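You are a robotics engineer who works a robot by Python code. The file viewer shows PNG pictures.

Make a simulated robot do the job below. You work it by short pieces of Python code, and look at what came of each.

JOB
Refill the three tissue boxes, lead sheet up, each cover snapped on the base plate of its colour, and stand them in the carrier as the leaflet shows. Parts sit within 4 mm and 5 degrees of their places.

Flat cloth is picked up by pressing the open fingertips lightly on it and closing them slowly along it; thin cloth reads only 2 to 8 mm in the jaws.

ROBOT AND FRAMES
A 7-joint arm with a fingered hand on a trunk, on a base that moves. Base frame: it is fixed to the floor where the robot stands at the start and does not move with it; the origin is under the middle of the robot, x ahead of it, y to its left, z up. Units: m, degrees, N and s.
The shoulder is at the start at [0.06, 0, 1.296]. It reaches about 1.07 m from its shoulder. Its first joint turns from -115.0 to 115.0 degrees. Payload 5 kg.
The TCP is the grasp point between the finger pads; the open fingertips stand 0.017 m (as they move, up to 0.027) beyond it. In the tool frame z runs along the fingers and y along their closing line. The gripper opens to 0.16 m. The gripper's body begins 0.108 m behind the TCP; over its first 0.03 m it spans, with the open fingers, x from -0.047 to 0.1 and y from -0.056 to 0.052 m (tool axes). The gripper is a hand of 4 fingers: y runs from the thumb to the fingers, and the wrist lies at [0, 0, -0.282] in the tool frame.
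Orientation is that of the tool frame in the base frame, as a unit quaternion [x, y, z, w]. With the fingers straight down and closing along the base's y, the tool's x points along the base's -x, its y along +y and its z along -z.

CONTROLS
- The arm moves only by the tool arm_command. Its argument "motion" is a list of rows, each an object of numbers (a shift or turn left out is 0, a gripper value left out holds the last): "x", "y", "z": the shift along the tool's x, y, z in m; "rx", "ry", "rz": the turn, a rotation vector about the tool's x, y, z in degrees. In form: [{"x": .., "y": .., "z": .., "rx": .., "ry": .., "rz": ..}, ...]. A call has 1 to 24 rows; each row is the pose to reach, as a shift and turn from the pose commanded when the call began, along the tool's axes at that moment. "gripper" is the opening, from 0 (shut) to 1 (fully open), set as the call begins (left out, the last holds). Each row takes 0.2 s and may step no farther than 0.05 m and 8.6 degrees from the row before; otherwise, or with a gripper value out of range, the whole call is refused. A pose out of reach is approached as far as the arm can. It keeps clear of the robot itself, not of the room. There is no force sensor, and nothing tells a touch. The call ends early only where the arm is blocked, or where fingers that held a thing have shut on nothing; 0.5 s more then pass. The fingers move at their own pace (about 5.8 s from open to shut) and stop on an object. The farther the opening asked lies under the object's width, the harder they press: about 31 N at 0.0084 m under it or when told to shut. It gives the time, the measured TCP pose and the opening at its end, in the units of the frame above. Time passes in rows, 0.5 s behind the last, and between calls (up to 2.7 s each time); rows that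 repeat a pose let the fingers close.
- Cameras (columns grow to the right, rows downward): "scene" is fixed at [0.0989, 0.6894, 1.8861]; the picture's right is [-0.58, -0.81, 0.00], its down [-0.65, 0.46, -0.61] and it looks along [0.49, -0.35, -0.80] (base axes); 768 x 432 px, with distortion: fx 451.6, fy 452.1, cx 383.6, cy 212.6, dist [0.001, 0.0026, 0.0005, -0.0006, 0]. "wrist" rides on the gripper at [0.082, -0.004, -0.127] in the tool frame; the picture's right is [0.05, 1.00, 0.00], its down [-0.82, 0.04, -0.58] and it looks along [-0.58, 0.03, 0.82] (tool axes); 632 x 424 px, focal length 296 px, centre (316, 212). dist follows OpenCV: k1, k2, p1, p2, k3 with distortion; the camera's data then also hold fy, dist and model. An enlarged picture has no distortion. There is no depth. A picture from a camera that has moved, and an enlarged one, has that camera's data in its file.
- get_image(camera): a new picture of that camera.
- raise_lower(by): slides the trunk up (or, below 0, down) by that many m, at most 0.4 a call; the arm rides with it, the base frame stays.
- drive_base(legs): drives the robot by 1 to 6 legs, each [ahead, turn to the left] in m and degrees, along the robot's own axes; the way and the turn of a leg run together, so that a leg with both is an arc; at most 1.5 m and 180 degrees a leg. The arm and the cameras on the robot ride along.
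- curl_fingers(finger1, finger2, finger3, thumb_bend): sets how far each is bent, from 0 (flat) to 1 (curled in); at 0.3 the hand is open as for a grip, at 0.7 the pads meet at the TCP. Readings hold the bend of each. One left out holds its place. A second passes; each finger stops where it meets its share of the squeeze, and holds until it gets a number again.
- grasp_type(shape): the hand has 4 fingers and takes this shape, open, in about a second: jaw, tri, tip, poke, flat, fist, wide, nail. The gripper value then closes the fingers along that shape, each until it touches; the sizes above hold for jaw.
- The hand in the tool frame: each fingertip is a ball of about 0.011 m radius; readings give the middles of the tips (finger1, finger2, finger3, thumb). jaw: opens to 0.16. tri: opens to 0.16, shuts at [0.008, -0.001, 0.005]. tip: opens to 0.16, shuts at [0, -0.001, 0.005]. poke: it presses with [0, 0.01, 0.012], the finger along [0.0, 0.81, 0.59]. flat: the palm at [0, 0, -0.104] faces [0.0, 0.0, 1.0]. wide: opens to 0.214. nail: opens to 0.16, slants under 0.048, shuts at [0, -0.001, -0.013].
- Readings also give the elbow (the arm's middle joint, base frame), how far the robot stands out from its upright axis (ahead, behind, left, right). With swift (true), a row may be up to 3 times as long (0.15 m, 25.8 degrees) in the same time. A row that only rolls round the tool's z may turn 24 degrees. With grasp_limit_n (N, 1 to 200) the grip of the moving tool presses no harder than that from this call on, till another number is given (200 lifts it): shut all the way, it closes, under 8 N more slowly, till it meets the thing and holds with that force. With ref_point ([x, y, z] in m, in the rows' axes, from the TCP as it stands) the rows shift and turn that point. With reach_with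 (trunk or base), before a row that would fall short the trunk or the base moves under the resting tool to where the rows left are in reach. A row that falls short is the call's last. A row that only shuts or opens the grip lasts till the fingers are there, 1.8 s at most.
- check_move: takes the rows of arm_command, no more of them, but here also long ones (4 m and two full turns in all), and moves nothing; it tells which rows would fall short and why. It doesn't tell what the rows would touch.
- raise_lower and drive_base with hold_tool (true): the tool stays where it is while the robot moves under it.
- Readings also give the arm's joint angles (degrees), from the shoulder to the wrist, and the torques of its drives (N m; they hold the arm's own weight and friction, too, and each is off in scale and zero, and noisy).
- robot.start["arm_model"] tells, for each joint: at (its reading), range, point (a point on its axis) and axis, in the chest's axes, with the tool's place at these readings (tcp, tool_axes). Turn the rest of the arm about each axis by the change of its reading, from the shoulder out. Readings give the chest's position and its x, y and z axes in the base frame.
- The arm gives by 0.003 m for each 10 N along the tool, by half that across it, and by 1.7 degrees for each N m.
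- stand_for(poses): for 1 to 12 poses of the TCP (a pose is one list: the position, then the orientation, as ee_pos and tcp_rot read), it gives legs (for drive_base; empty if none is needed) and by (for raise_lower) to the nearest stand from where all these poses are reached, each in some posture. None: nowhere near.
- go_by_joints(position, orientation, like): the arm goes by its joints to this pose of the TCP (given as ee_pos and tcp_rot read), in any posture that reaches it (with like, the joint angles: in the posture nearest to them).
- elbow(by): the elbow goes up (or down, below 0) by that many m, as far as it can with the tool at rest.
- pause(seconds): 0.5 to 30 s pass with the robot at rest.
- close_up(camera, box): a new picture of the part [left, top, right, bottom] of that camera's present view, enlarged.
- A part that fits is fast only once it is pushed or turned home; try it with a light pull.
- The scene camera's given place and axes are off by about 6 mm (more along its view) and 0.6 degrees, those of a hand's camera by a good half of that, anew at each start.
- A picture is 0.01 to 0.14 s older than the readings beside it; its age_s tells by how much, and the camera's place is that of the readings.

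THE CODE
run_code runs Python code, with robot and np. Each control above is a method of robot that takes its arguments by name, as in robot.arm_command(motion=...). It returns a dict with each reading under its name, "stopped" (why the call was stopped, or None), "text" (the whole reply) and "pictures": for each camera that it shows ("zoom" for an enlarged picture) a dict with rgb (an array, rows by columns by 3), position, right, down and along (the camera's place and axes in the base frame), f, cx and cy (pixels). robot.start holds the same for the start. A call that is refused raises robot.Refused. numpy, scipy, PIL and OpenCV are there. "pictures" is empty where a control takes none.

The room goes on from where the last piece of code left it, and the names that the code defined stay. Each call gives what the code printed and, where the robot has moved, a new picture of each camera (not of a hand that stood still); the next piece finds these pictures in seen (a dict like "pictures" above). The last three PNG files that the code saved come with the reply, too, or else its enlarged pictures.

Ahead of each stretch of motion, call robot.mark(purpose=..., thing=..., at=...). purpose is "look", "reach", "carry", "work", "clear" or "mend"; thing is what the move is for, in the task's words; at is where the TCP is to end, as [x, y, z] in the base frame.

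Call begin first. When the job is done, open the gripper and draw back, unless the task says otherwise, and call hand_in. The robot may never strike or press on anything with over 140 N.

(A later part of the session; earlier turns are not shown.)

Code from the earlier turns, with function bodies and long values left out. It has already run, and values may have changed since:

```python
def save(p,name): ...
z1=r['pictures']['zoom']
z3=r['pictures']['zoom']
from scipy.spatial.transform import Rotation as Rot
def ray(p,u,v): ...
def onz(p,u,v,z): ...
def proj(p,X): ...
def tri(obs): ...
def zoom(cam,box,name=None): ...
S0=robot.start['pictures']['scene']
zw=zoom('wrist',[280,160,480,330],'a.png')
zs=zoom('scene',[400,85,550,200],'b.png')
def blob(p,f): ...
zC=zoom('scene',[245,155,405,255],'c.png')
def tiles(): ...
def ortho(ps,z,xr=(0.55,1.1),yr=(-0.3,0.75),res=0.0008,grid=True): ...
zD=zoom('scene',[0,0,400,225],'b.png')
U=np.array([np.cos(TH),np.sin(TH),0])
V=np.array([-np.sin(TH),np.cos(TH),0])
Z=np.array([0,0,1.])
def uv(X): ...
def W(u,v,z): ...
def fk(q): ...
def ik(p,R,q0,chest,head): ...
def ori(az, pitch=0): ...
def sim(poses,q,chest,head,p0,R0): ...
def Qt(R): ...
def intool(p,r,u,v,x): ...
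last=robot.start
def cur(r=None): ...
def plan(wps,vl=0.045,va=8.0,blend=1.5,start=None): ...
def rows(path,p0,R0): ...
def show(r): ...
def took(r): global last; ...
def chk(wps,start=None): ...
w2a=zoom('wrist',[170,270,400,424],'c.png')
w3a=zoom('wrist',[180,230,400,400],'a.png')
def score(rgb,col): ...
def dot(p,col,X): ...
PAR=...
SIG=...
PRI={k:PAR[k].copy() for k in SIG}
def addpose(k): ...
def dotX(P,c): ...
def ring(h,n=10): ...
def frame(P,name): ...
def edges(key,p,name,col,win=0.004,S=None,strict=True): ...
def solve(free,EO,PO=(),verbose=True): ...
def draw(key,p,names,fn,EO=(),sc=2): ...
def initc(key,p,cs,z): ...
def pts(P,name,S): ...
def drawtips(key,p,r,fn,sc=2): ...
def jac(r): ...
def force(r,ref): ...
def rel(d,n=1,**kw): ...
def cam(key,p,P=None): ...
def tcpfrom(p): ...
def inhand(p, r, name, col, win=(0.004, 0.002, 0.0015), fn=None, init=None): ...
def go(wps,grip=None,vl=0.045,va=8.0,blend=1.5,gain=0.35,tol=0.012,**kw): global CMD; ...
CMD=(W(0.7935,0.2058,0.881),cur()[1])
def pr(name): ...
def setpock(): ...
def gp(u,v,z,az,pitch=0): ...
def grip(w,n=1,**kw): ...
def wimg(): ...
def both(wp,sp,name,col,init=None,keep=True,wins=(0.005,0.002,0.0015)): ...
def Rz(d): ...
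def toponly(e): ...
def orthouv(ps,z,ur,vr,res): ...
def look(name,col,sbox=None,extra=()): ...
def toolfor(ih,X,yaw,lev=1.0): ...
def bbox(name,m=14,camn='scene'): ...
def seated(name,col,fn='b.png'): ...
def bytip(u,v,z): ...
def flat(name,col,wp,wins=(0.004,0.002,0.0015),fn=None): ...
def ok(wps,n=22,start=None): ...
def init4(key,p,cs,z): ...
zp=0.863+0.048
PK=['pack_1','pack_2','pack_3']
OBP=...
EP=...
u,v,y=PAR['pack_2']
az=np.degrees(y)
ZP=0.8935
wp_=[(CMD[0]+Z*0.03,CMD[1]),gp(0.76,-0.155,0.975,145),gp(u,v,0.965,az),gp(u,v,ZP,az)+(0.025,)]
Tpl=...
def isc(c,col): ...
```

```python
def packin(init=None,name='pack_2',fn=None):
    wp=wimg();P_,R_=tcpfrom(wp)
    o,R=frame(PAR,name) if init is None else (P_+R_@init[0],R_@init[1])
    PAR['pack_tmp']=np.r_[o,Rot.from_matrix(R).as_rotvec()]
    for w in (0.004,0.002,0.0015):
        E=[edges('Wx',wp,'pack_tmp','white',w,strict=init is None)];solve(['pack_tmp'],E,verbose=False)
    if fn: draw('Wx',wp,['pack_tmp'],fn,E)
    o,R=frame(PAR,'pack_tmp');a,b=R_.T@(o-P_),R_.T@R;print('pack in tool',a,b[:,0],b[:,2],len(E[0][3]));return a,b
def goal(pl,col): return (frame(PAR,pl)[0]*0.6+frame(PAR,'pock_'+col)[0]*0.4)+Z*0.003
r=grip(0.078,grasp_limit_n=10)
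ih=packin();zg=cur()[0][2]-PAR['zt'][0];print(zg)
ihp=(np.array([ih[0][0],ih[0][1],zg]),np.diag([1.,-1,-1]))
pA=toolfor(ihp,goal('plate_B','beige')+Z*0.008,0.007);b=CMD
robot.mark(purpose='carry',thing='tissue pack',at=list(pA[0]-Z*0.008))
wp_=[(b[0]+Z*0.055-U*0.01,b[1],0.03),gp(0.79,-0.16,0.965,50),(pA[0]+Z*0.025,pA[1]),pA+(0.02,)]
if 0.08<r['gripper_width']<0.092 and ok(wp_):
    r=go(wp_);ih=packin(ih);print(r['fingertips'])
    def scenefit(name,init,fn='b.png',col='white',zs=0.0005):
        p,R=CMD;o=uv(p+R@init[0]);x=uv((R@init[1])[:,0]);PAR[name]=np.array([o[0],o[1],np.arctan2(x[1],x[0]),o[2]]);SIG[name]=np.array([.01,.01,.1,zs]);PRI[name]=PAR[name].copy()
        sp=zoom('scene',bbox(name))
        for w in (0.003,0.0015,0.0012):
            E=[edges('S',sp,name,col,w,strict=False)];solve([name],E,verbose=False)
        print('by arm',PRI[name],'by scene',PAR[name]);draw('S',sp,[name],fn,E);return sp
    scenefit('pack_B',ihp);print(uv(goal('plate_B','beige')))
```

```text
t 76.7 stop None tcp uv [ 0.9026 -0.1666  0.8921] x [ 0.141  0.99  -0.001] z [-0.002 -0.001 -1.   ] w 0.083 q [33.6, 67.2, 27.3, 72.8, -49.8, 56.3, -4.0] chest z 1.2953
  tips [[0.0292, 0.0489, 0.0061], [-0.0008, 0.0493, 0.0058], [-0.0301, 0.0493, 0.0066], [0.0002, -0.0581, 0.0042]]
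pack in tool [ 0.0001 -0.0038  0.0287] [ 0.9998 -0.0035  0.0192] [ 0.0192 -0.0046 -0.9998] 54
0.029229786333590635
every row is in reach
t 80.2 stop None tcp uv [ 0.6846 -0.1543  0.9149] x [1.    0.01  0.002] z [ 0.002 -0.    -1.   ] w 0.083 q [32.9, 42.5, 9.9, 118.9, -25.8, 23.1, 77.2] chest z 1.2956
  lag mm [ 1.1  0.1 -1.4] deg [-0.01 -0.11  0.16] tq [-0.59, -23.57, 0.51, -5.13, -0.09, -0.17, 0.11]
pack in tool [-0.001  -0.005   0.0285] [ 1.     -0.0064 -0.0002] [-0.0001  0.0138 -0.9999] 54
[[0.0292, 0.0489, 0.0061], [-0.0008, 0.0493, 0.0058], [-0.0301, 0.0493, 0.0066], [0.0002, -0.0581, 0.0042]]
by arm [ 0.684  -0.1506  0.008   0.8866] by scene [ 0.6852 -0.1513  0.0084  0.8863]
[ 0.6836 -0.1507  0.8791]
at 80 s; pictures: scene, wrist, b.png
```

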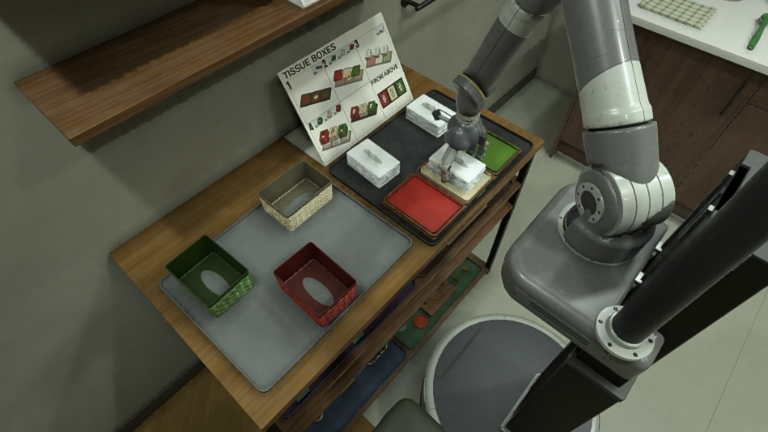

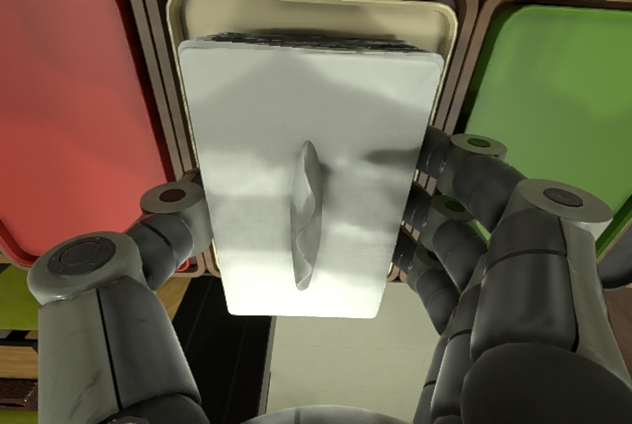

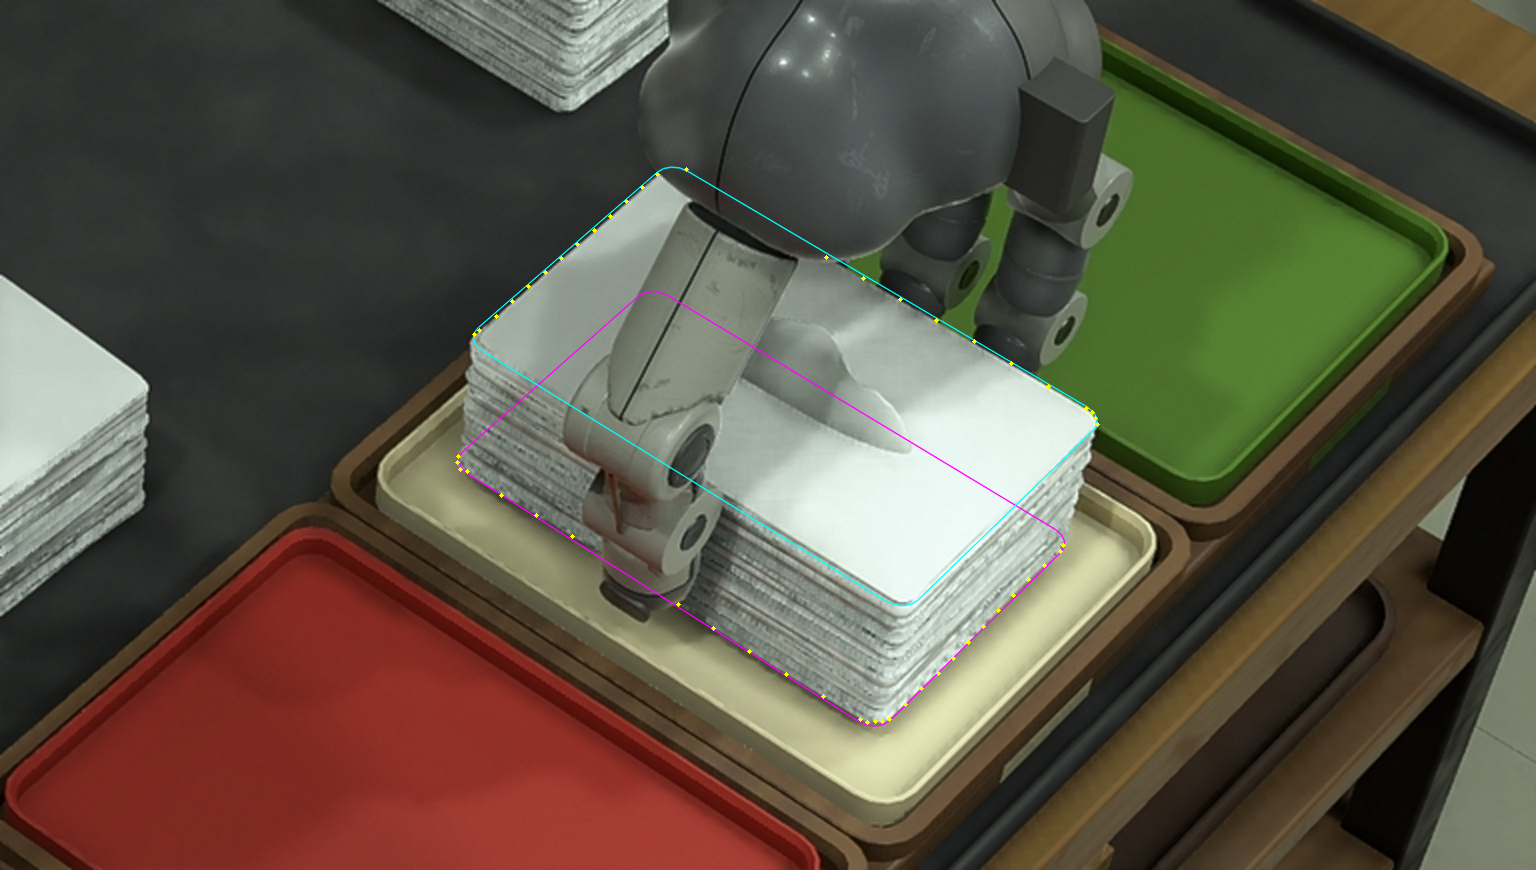

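```python
ref=last
r=go([(CMD[0]+W(-0.001,0.0003,-0.0085),CMD[1],0.006)],blend=0.6,gain=0);print(force(r,ref))
robot.mark(purpose='clear',thing='tissue pack',at=list(CMD[0]+Z*0.06))
r=grip(0.105)
u,v,y=PAR['pack_3'];az=np.degrees(y);b=CMD
robot.mark(purpose='reach',thing='tissue pack',at=list(W(u,v,ZP)))
wp_=[(b[0]+Z*0.05,b[1],0.035),gp(u,v-0.002,0.955,az),gp(u,v-0.002,ZP,az)+(0.025,)]
if ok(wp_):
    r=go(wp_);ih=packin(name='pack_3')
def rest(name,col='white',z=0.8791,fn='b.png',wins=(0.003,0.0015,0.0012)):
    PAR[name][3]=z;SIG[name]=np.array([.01,.01,.1,.0001]);PRI[name]=PAR[name].copy();sp=zoom('scene',bbox(name))
    for w in wins:
        E=[edges('S',sp,name,col,w,strict=False)];solve([name],E,verbose=False)
    print(name,PAR[name]);draw('S',sp,[name],fn,E);return sp
sp=rest('pack_B')
```

```text
t 81.0 stop None tcp uv [ 0.6834 -0.1544  0.9096] x [1.    0.01  0.002] z [ 0.002 -0.    -1.   ] w 0.083 q [32.6, 43.5, 9.5, 118.8, -25.8, 22.1, 77.6] chest z 1.2957
  lag mm [ 0.4 -0.3  2.3] deg [-0.01 -0.07  0.1 ] tq [-1.13, -21.81, 1.98, -4.25, 0.2, -0.2, 0.11]
[-0.5 -2.2  3.2]
t 82.5 stop None tcp uv [ 0.6827 -0.1534  0.9073] x [1.    0.012 0.002] z [ 0.002 -0.002 -1.   ] w 0.1045 q [32.5, 43.6, 9.4, 118.8, -25.8, 22.0, 77.6] chest z 1.2956
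  tips [[0.0301, 0.0624, 0.006], [0.0, 0.0634, 0.0065], [-0.0297, 0.0625, 0.0063], [0.0008, -0.0649, 0.0043]]
every row is in reach
t 85.5 stop None tcp uv [ 0.8955 -0.2988  0.8931] x [ 1.    -0.024 -0.   ] z [-0.    -0.004 -1.   ] w 0.105 q [34.0, 70.8, 12.4, 58.5, -31.5, 60.9, 54.8] chest z 1.2961
  lag mm [-0.3 -0.2 -0.4] deg [-0.23  0.03 -0.27] tq [-0.25, -33.5, 1.52, -9.57, 0.0, -0.06, 0.05]
pack in tool [-0.0009 -0.004   0.0289] [0.9998 0.0002 0.018 ] [ 0.018   0.0063 -0.9998] 45
pack_B [ 0.6842 -0.1529  0.0111  0.8791]
at 85 s; pictures: scene, wrist, b.png
```

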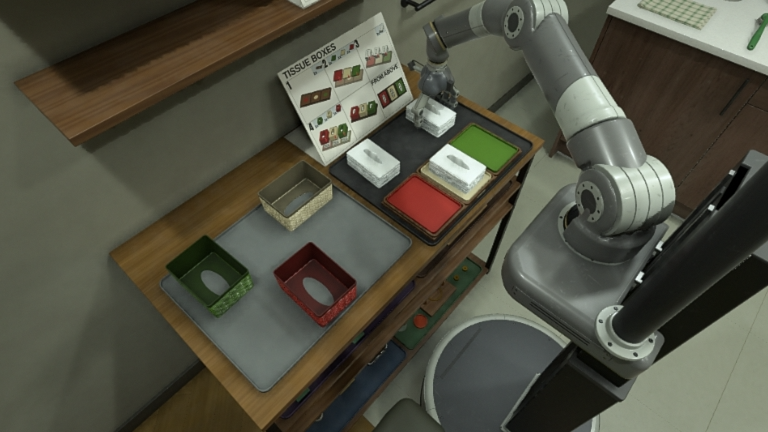

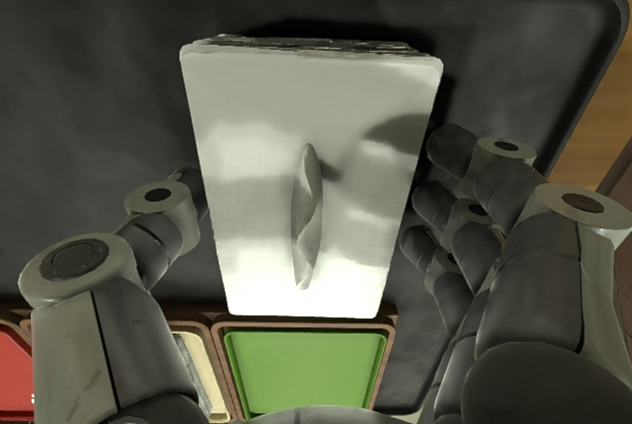

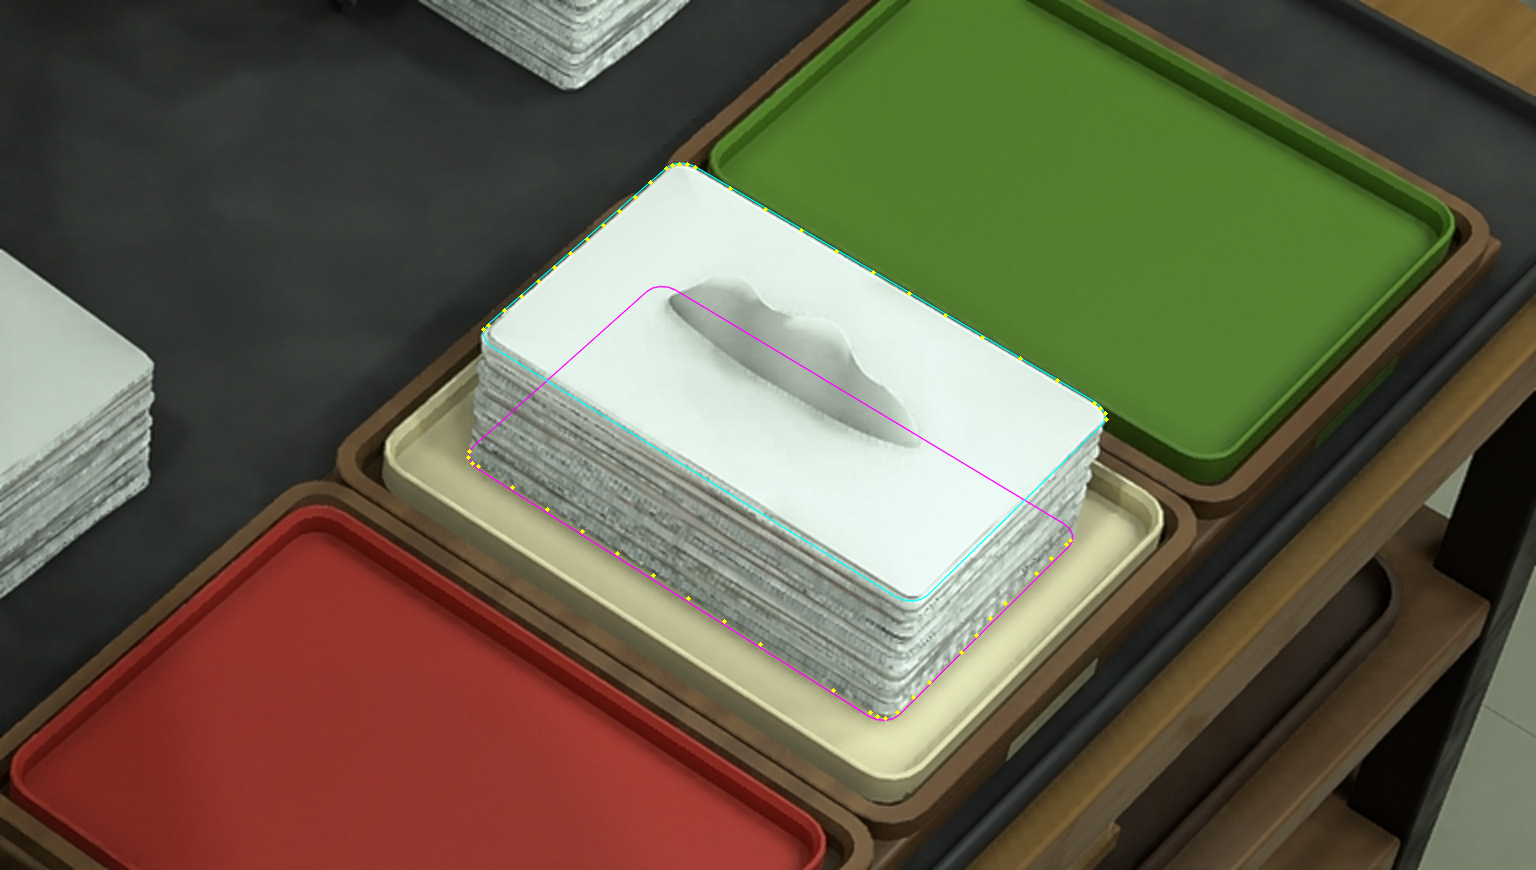

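```python
def goal(pl,col): return (frame(PAR,pl)[0]*0.5+frame(PAR,'pock_'+col)[0]*0.5)+Z*0.004
def carrypack(src,pl,col,dst):
    global ih,ihp
    r=grip(0.078,grasp_limit_n=10)
    ih=packin(name=src);zg=(cur()[0][2]+CMD[0][2])/2-PAR['zt'][0]
    ihp=(np.array([ih[0][0],ih[0][1],zg]),np.diag([1.,-1,-1]))
    pA=toolfor(ihp,goal(pl,col)+Z*0.008,0.007);b=CMD
    robot.mark(purpose='carry',thing='tissue pack',at=list(pA[0]-Z*0.008))
    wp_=[(b[0]+Z*0.045,b[1],0.03),(pA[0]+Z*0.02,pA[1]),pA+(0.02,)]
    if 0.08<r['gripper_width']<0.092 and ok(wp_):
        r=go(wp_);ih=packin(ih);scenefit(dst,ihp);print('goal',uv(goal(pl,col)))
carrypack('pack_3','plate_G','green','pack_G')
```

```text
t 87.0 stop None tcp uv [ 0.8953 -0.2987  0.893 ] x [ 1.    -0.024 -0.   ] z [-0.    -0.004 -1.   ] w 0.083 q [34.0, 70.8, 12.4, 58.5, -31.5, 61.0, 54.8] chest z 1.296
  tips [[0.0296, 0.0491, 0.0069], [0.0002, 0.0492, 0.0055], [-0.0304, 0.0493, 0.006], [-0.0007, -0.0571, 0.0037]]
pack in tool [-0.0016 -0.0036  0.0293] [ 0.9997 -0.0109  0.021 ] [ 0.021   0.0021 -0.9998] 45
every row is in reach
t 89.1 stop None tcp uv [ 0.6854 -0.2996  0.9192] x [1.    0.006 0.   ] z [ 0.     0.002 -1.   ] w 0.0834 q [48.1, 48.2, 11.8, 104.3, -26.6, 34.1, 56.9] chest z 1.2961
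  lag mm [-1.7  0.7  0.8] deg [ 0.11 -0.01 -0.07] tq [-0.68, -27.59, 2.41, -6.39, -0.15, -0.05, 0.1]
pack in tool [-0.0023 -0.0041  0.03  ] [ 1.     -0.0084  0.0018] [ 0.0019  0.0041 -1.    ] 54
by arm [ 0.6849 -0.2964  0.0066  0.8884] by scene [ 0.6864 -0.2984  0.0064  0.8881]
goal [ 0.6855 -0.2967  0.8801]
at 89 s; pictures: scene, wrist, b.png
```

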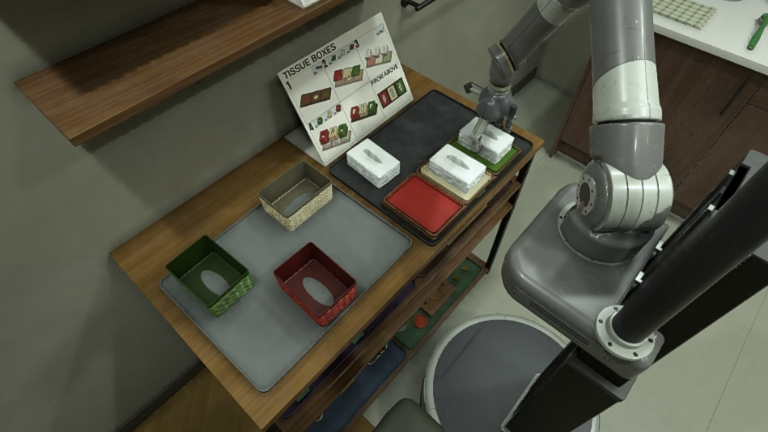

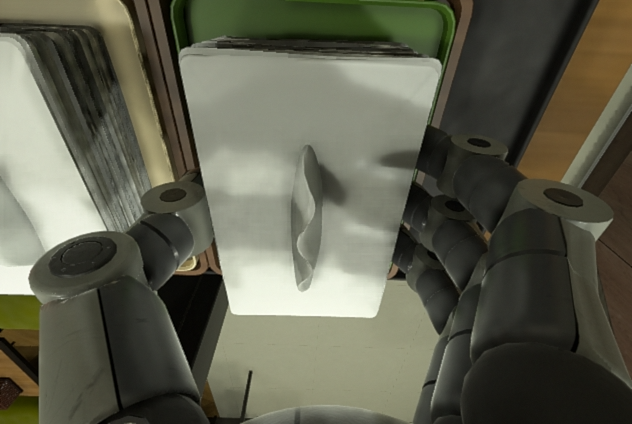

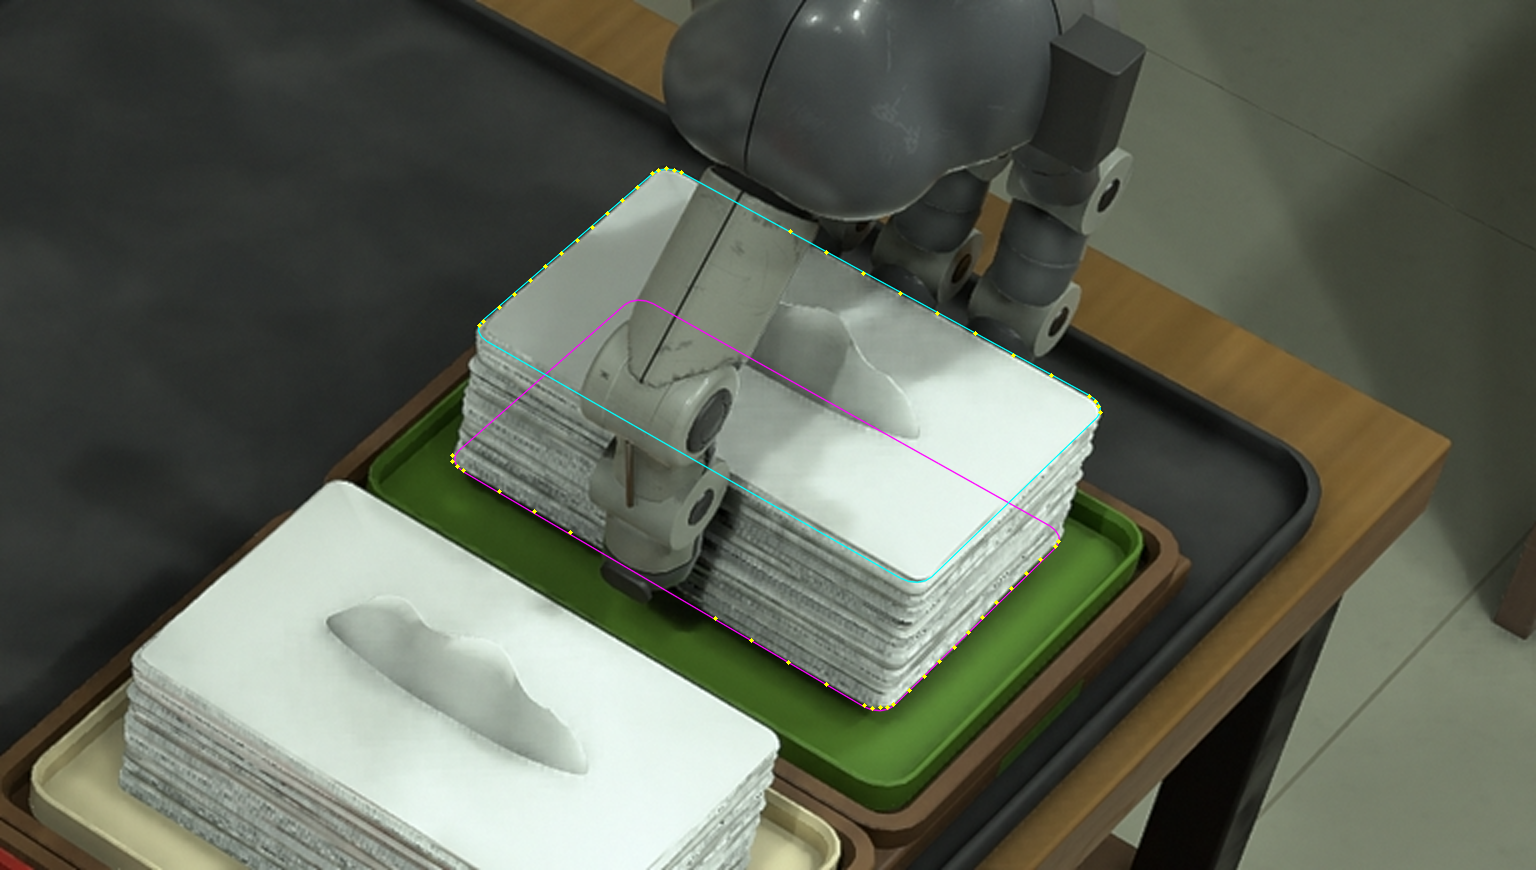

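```python
ref=last
r=go([(CMD[0]+W(-0.0005,0.0011,-0.0085),CMD[1],0.006)],blend=0.6,gain=0);print(force(r,ref))
robot.mark(purpose='clear',thing='tissue pack',at=list(CMD[0]+Z*0.06))
r=grip(0.105)
u,v,y=PAR['pack_1'];az=np.degrees(y);b=CMD
robot.mark(purpose='reach',thing='tissue pack',at=list(W(u,v,ZP)))
wp_=[(b[0]+Z*0.055+U*0.01,b[1],0.035),gp(0.80,-0.22,0.975,0),gp(u,v-0.003,0.965,az),gp(u,v-0.003,ZP,az)+(0.025,)]
if ok(wp_):
    r=go(wp_);ih=packin(name='pack_1')
    if abs(ih[0][0])<0.005 and abs(ih[0][1]+0.003)<0.004:
        carrypack('pack_1','plate_R','red','pack_R')
sp=rest('pack_G',z=0.8801,fn='a.png')
```

```text
t 90.1 stop None tcp uv [ 0.6852 -0.2995  0.9082] x [1.    0.006 0.   ] z [ 0.     0.002 -1.   ] w 0.0834 q [47.7, 49.2, 11.4, 104.0, -26.5, 33.2, 57.4] chest z 1.2961
  lag mm [-0.8 -0.6 -2. ] deg [ 0.07 -0.01 -0.05] tq [-0.39, -27.22, 1.59, -6.54, 0.03, -0.21, 0.04]
[0.1 1.1 1.3]
t 91.5 stop None tcp uv [ 0.6853 -0.2995  0.9085] x [1.    0.006 0.   ] z [ 0.     0.002 -1.   ] w 0.1047 q [47.8, 49.2, 11.4, 104.1, -26.5, 33.2, 57.4] chest z 1.2961
  tips [[0.0298, 0.062, 0.0073], [-0.0002, 0.0634, 0.0065], [-0.0297, 0.064, 0.0069], [0.001, -0.0643, 0.0042]]
every row is in reach
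t 94.8 stop None tcp uv [ 0.8911 -0.02    0.8933] x [ 0.999 -0.042 -0.004] z [-0.004  0.001 -1.   ] w 0.1048 q [12.6, 59.8, 11.4, 82.8, -27.6, 45.5, 86.6] chest z 1.2961
  lag mm [ 1.   0.1 -0.2] deg [0.03 0.23 0.46] tq [-0.43, -30.75, 2.08, -7.55, 0.01, -0.16, 0.12]
pack in tool [-0.0027 -0.0051  0.0296] [0.9999 0.0058 0.0158] [ 0.0157  0.0138 -0.9998] 42
t 96.2 stop None tcp uv [ 0.8927 -0.021   0.8927] x [ 0.999 -0.042 -0.004] z [-0.004  0.001 -1.   ] w 0.0831 q [12.6, 59.8, 11.4, 82.8, -27.6, 45.4, 86.7] chest z 1.296
  tips [[0.0297, 0.0489, 0.0064], [-0.0006, 0.0491, 0.006], [-0.0299, 0.0493, 0.0062], [0.0, -0.0578, 0.0037]]
pack in tool [-0.003  -0.0041  0.029 ] [0.9998 0.0079 0.0187] [ 0.0186  0.0143 -0.9997] 45
every row is in reach
t 98.4 stop None tcp uv [ 0.6859 -0.0076  0.9181] x [ 1. -0. -0.] z [-0.    -0.002 -1.   ] w 0.0832 q [13.5, 40.0, 8.9, 125.1, -26.0, 18.7, 99.4] chest z 1.2961
  lag mm [-0.8  0.3 -0.2] deg [-0.11  0.01 -0.41] tq [0.1, -22.62, 1.53, -4.34, -0.09, -0.03, -0.03]
pack in tool [-0.0033 -0.0041  0.0296] [0.9998 0.0015 0.02  ] [ 0.02    0.0086 -0.9998] 56
by arm [ 0.6834 -0.0037  0.0045  0.888 ] by scene [ 0.684  -0.0049 -0.0107  0.8878]
goal [ 0.6836 -0.0038  0.8801]
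pack_G [ 0.6851 -0.2958  0.0102  0.8801]
at 98 s; pictures: scene, wrist, b.png, a.png
```

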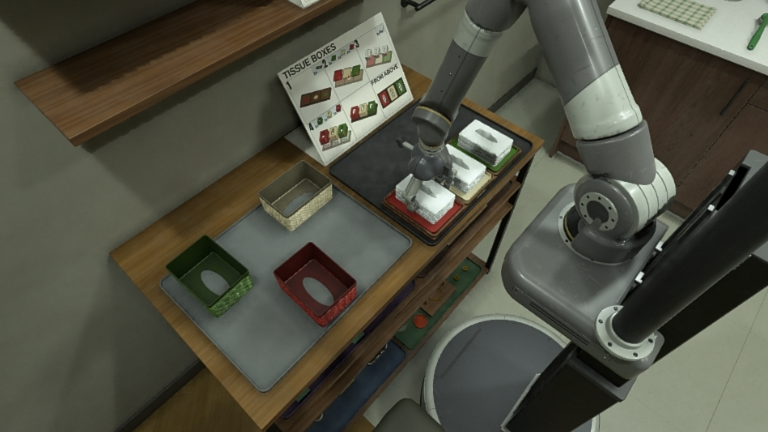

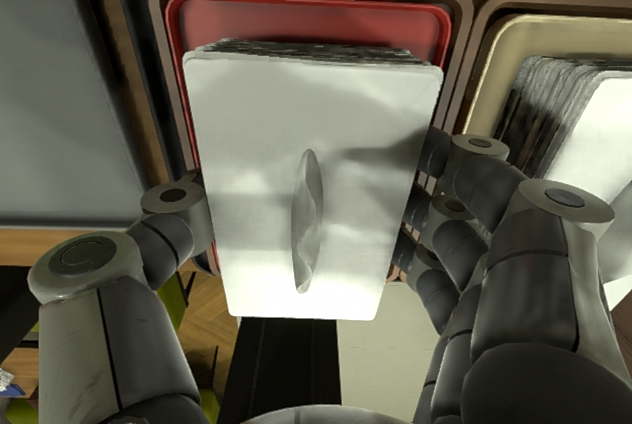

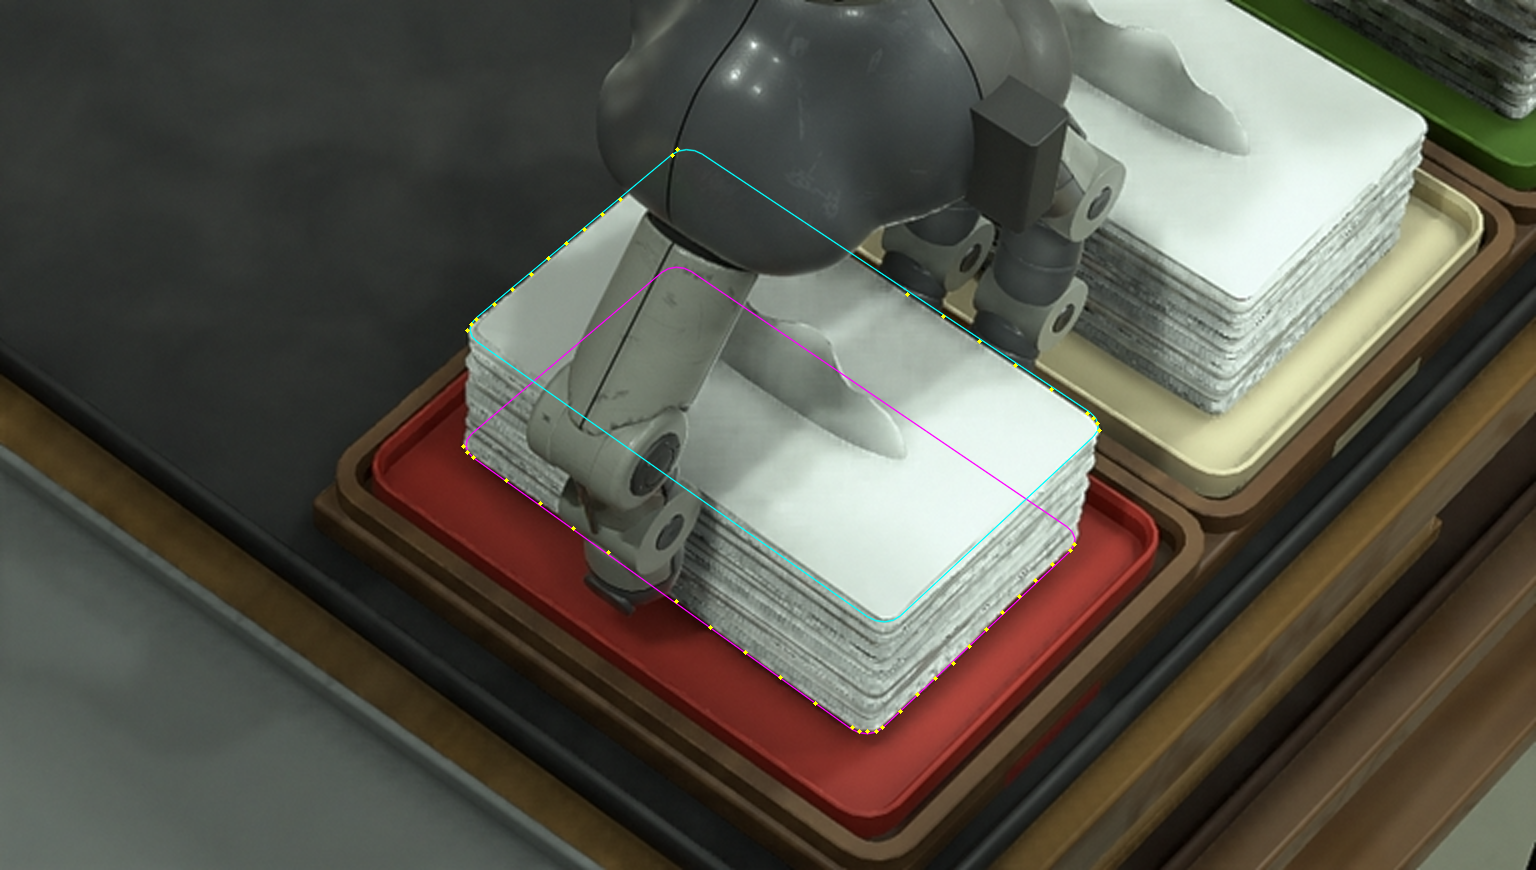

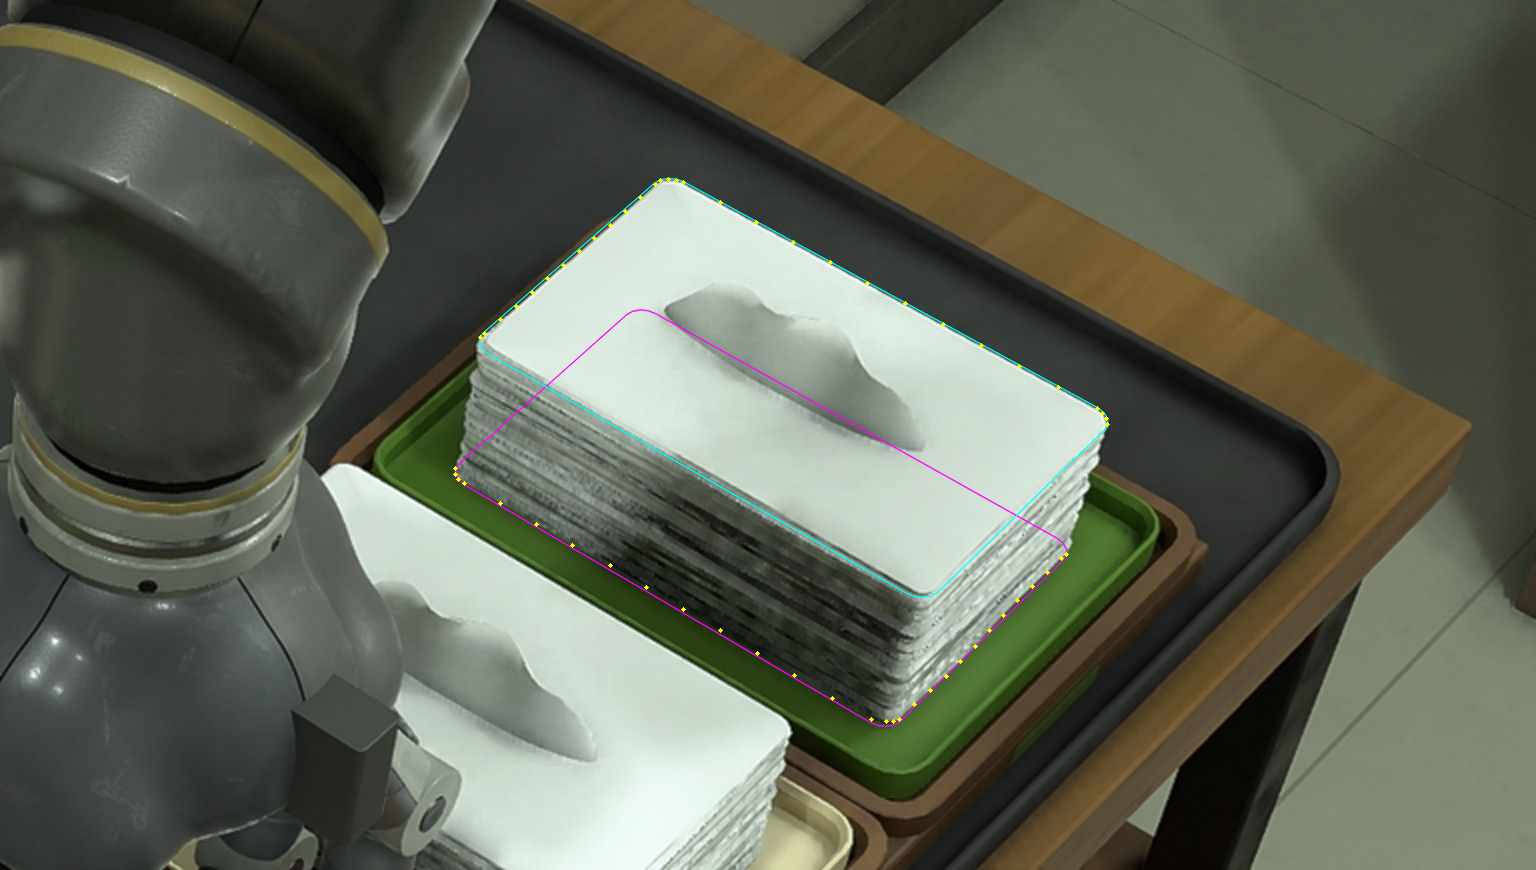

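```python
ref=last
r=go([(CMD[0]+W(0.0,0.0005,-0.0088),Rz(0.7)@CMD[1],0.006)],blend=0.6,gain=0);print(force(r,ref))
robot.mark(purpose='clear',thing='tissue pack',at=list(CMD[0]+Z*0.06))
r=grip(0.105);print(r['text'])
```

```text
t 99.2 stop None tcp uv [ 0.6873 -0.0082  0.9085] x [1.    0.02  0.002] z [ 0.002 -0.002 -1.   ] w 0.0832 q [13.1, 41.4, 8.5, 124.6, -26.3, 17.7, 99.2] chest z 1.2961
  lag mm [ 0.9 -0.9 -0.9] deg [-0.09 -0.11  0.18] tq [0.7, -22.29, 1.4, -4.24, 0.1, -0.02, -0.04]
[0.1 0.6 0.8]
t 100.7 stop None tcp uv [ 0.6871 -0.0082  0.9088] x [1.    0.02  0.002] z [ 0.002 -0.002 -1.   ] w 0.1006 q [13.1, 41.3, 8.5, 124.6, -26.3, 17.7, 99.2] chest z 1.2961
  tips [[0.0293, 0.0626, 0.0065], [-0.0006, 0.0624, 0.0061], [-0.0299, 0.0629, 0.0064], [0.0, -0.0661, 0.0043]]
t: 100.7
ee_pos: [0.6731, 0.1384, 0.9088]
tcp_rot: [0.993, 0.117, 0.001, 0.001]
gripper_width: 0.1006
shape: jaw
bend: [0.44, 0.44, 0.44, 0.45]
fingertips: [[0.0293, 0.0626, 0.0065], [-0.0006, 0.0624, 0.0061], [-0.0299, 0.0629, 0.0064], [0.0, -0.0661, 0.0043]]
joint angles: [13.1, 41.3, 8.5, 124.6, -26.3, 17.7, 99.2]
joint torques: [-0.14, -22.55, 1.17, -4.03, -0.04, -0.14, -0.07]
elbow: [0.5414, 0.0869, 1.5608]
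joints allow a turn about the tool's z of: [170.0, -300.0]
trunk travel left (down, up): [-0.905, 0.085]
robot x, y, heading: [0.2015, 0.0711, 12.8]
stands out: [0.585, 0.302, 0.345, 0.345]
chest position: [0.1974, 0.0726, 1.2961]
chest axes: [[0.9758, 0.2188, -0.0001], [-0.2188, 0.9758, 0.0], [0.0001, 0.0, 1.0]]
at 101 s; pictures: scene, wrist
```

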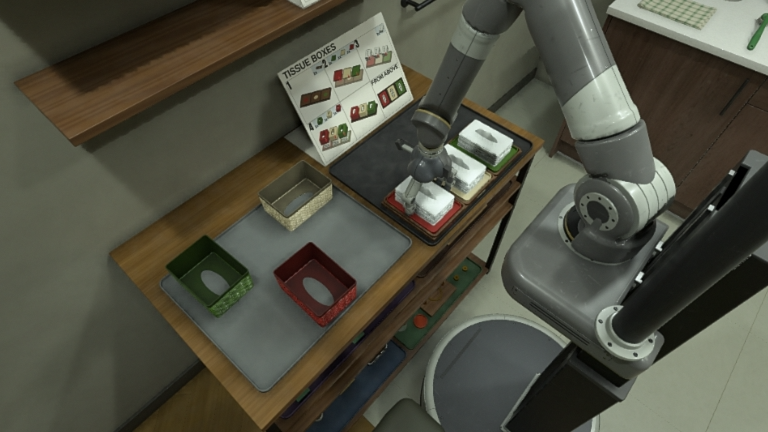

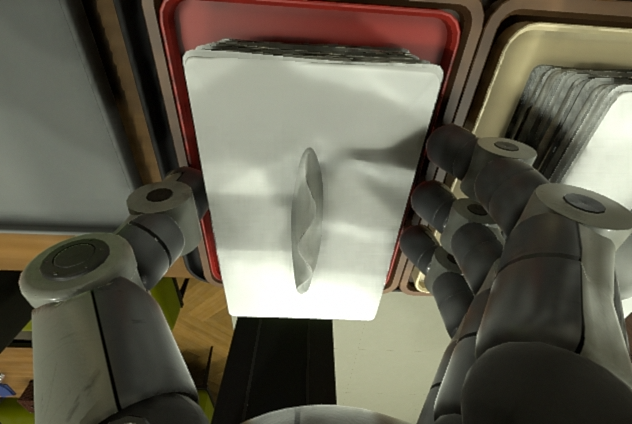

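```python
ZT=PAR['zt'][0];CL,CW,CH=0.1653,0.1197,0.0735
PIT=50;DD=0.045;HH=0.043;DEL=0.012;DEP=0.022
def hv(az): a=np.radians(az);return np.cos(a)*U+np.sin(a)*V
def attip(X,az,pitch):
    R=ori(az,pitch);return X-R@np.array([0,-0.002,0.006]),R
def pickpose(name,az):
    o=frame(PAR,name)[0];return attip(o-hv(az)*(CL/2-DD)+Z*HH,az,PIT)
def standpose(su,sv,a2,dep,down,pitch):
    # su,sv: middle of the top face's foot; dep: tips behind the top face; down: tips under the upper end
    return attip(W(su,sv,ZT+CL-down)+hv(a2)*dep,a2,pitch)
def swing(su,sv,a2):
    return [standpose(su,sv,a2,0.036,0.022,-10),standpose(su,sv,a2,0.012,0.012,35),standpose(su,sv,a2,0.008,0.045,72),standpose(su,sv,a2,DEP,CL/2-DEL,90)]
def seq(name,az,su,sv,a2,col):
    pk=pickpose(name,az);sd=standpose(su,sv,a2,HH,DD,PIT-90);sw=swing(su,sv,a2);g=uv(dotX(PAR,col))
    return [(CMD[0]+Z*0.08,CMD[1]),(pk[0]+Z*0.09,pk[1]),pk,(pk[0]+Z*0.1,pk[1]),(sd[0]+Z*0.07,sd[1]),sd]+sw+[(sw[-1][0]+Z*0.1,sw[-1][1]),gp(g[0]+DEL,g[1],1.04,0),gp(g[0]+DEL,g[1],0.94,0)]
def chk(wps,start=None):
    p0,R0=start or CMD or cur()
    return robot.check_move(motion=rows([(w[0],w[1]) for w in wps],p0,R0))['text'].split('\n')[0]
for su,sv,a2 in [(0.74,0.21,0),(0.77,0.21,0),(0.77,0.205,-8),(0.74,0.36,0),(0.74,0.36,20),(0.72,0.5,25)]:
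    for name,az,col in [('cover_green',3.3,'green'),('cover_beige',91.3,'beige'),('cover_red',-0.7,'red')]:
        print(su,sv,a2,col,chk(seq(name,az,su,sv,a2,col)))
```

```text
0.74 0.21 0 green would fall short: row 12, 13 (row 12: joint 4 at its end (1 is at the shoulder); short by 0.443 m and 79.0 degrees; another posture of the arm reaches the last pose; with reach_with the robot looks for a place from which the rows are in reach)
0.74 0.21 0 beige would fall short: row 12, 13 (row 12: joint 4 at its end (1 is at the shoulder); short by 0.312 m and 77.0 degrees; another posture of the arm reaches the last pose; with reach_with the robot looks for a place from which the rows are in reach)
0.74 0.21 0 red would fall short: row 12, 13 (row 12: joint 4 at its end (1 is at the shoulder); short by 0.182 m and 73.0 degrees; another posture of the arm reaches the last pose; with reach_with the robot looks for a place from which the rows are in reach)
0.77 0.21 0 green would fall short: row 12, 13 (row 12: joint 4 at its end (1 is at the shoulder); short by 0.422 m and 75.0 degrees; another posture of the arm reaches the last pose; with reach_with the robot looks for a place from which the rows are in reach)
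0.77 0.21 0 beige would fall short: row 12, 13 (row 12: joint 4 at its end (1 is at the shoulder); short by 0.296 m and 72.0 degrees; another posture of the arm reaches the last pose; with reach_with the robot looks for a place from which the rows are in reach)
0.77 0.21 0 red would fall short: row 12, 13 (row 12: joint 4 at its end (1 is at the shoulder); short by 0.175 m and 67.0 degrees; another posture of the arm reaches the last pose; with reach_with the robot looks for a place from which the rows are in reach)
0.77 0.205 -8 green would fall short: row 12, 13 (row 12: joint 4 at its end (1 is at the shoulder); short by 0.4 m and 72.0 degrees; another posture of the arm reaches the last pose; with reach_with the robot looks for a place from which the rows are in reach)
0.77 0.205 -8 beige would fall short: row 12, 13 (row 12: joint 4 at its end (1 is at the shoulder); short by 0.276 m and 69.0 degrees; another posture of the arm reaches the last pose; with reach_with the robot looks for a place from which the rows are in reach)
0.77 0.205 -8 red would fall short: row 12 (row 12: joint 4 at its end (1 is at the shoulder); short by 0.155 m and 61.0 degrees; another posture of the arm reaches the last pose; with reach_with the robot looks for a place from which the rows are in reach)
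0.74 0.36 0 green would fall short: row 12, 13 (row 12: joint 4 at its end (1 is at the shoulder); short by 0.487 m and 66.0 degrees; another posture of the arm reaches the last pose; with reach_with the robot looks for a place from which the rows are in reach)
0.74 0.36 0 beige would fall short: row 12, 13 (row 12: joint 4 at its end (1 is at the shoulder); short by 0.35 m and 61.0 degrees; another posture of the arm reaches the last pose; with reach_with the robot looks for a place from which the rows are in reach)
0.74 0.36 0 red every row is in reach
0.74 0.36 20 green would fall short: row 5, 6, 12, 13 (row 5: joint 6 at its end (1 is at the shoulder); short by 0.012 m and 6.0 degrees; another posture of the arm reaches the last pose; with reach_with the robot looks for a place from which the rows are in reach)
0.74 0.36 20 beige would fall short: row 5, 6, 12, 13 (row 5: joint 6 at its end (1 is at the shoulder); short by 0.009 m and 4.0 degrees; another posture of the arm reaches the last pose; with reach_with the robot looks for a place from which the rows are in reach)
0.74 0.36 20 red would fall short: row 5, 6, 12, 13 (row 5: joint 6 at its end (1 is at the shoulder); short by 0.004 m and 3.0 degrees; another posture of the arm reaches the last pose; with reach_with the robot looks for a place from which the rows are in reach)
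0.72 0.5 25 green would fall short: row 5, 6, 7, 12, 13 (row 5: the arm is stretched; short by 0.036 m and 28.0 degrees; another posture of the arm reaches the last pose; with reach_with the robot looks for a place from which the rows are in reach)
0.72 0.5 25 beige would fall short: row 5, 6, 7, 12, 13 (row 5: the arm is stretched; short by 0.079 m and 22.0 degrees; another posture of the arm reaches the last pose; with reach_with the robot looks for a place from which the rows are in reach)
0.72 0.5 25 red would fall short: row 5, 6, 7 (row 5: the arm is stretched; short by 0.03 m and 15.0 degrees; another posture of the arm reaches the last pose; with reach_with the robot looks for a place from which the rows are in reach)
at 101 s; pictures: scene, wrist
```

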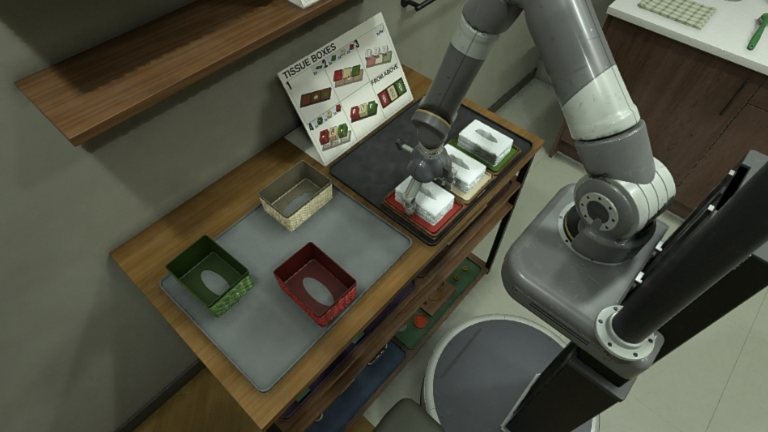

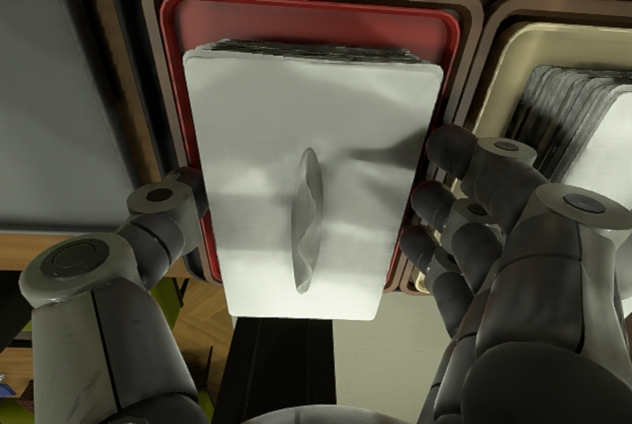

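```python
cS=cam('S',S0)
zz=zoom('scene',[100,330,280,432],'a.png');zy=zoom('scene',[430,30,600,126],'b.png')
for a in [(165,412),(203,372),(495,108),(535,78)]: print(uv(onz(cS,*a,0)))
cD=cam('S',zD)
for z in [1.30,1.33,1.36]: print(z,uv(onz(cD,27,160,z)),uv(onz(cD,133,268,z)),uv(onz(cD,145,283,z-0.025)))
def carry2(su,sv,a2,col,z=1.025):
    g=uv(dotX(PAR,col));p=standpose(su,sv,a2,DEP,CL/2-DEL,90)
    return [(p[0]+Z*0.025+U*0.003,ori(a2,85)),(p[0]+Z*0.055+U*0.02,ori(a2,45)),(W(0.74,0.12,z),ori(0,8)),gp(g[0]+DEL,g[1],z,0)]
for su,sv in [(0.72,0.21),(0.735,0.21),(0.75,0.21)]:
    for name,az,col in [('cover_green',3.3,'green'),('cover_beige',91.3,'beige'),('cover_red',-0.7,'red')]:
        s=seq(name,az,su,sv,0,col);s=s[:-3]+carry2(su,sv,0,col)+s[-1:]
        print(su,col,chk(s))
```

```text
[1.1608 0.8993 0.    ]
[1.1822 0.7113 0.    ]
[ 1.2196 -1.4677  0.    ]
[ 1.1929 -1.9019  0.    ]
1.3 [1.3075 0.5897 1.3   ] [1.0659 0.5886 1.3   ] [1.0727 0.5877 1.275 ]
1.33 [1.2522 0.5927 1.33  ] [1.0232 0.5917 1.33  ] [1.0313 0.5907 1.305 ]
1.36 [1.1969 0.5957 1.36  ] [0.9804 0.5948 1.36  ] [0.99   0.5937 1.335 ]
0.72 green every row is in reach
0.72 beige every row is in reach
0.72 red every row is in reach
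0.735 green every row is in reach
0.735 beige every row is in reach
0.735 red every row is in reach
0.75 green every row is in reach
0.75 beige every row is in reach
0.75 red every row is in reach
at 101 s; pictures: scene, wrist, a.png, b.png
```

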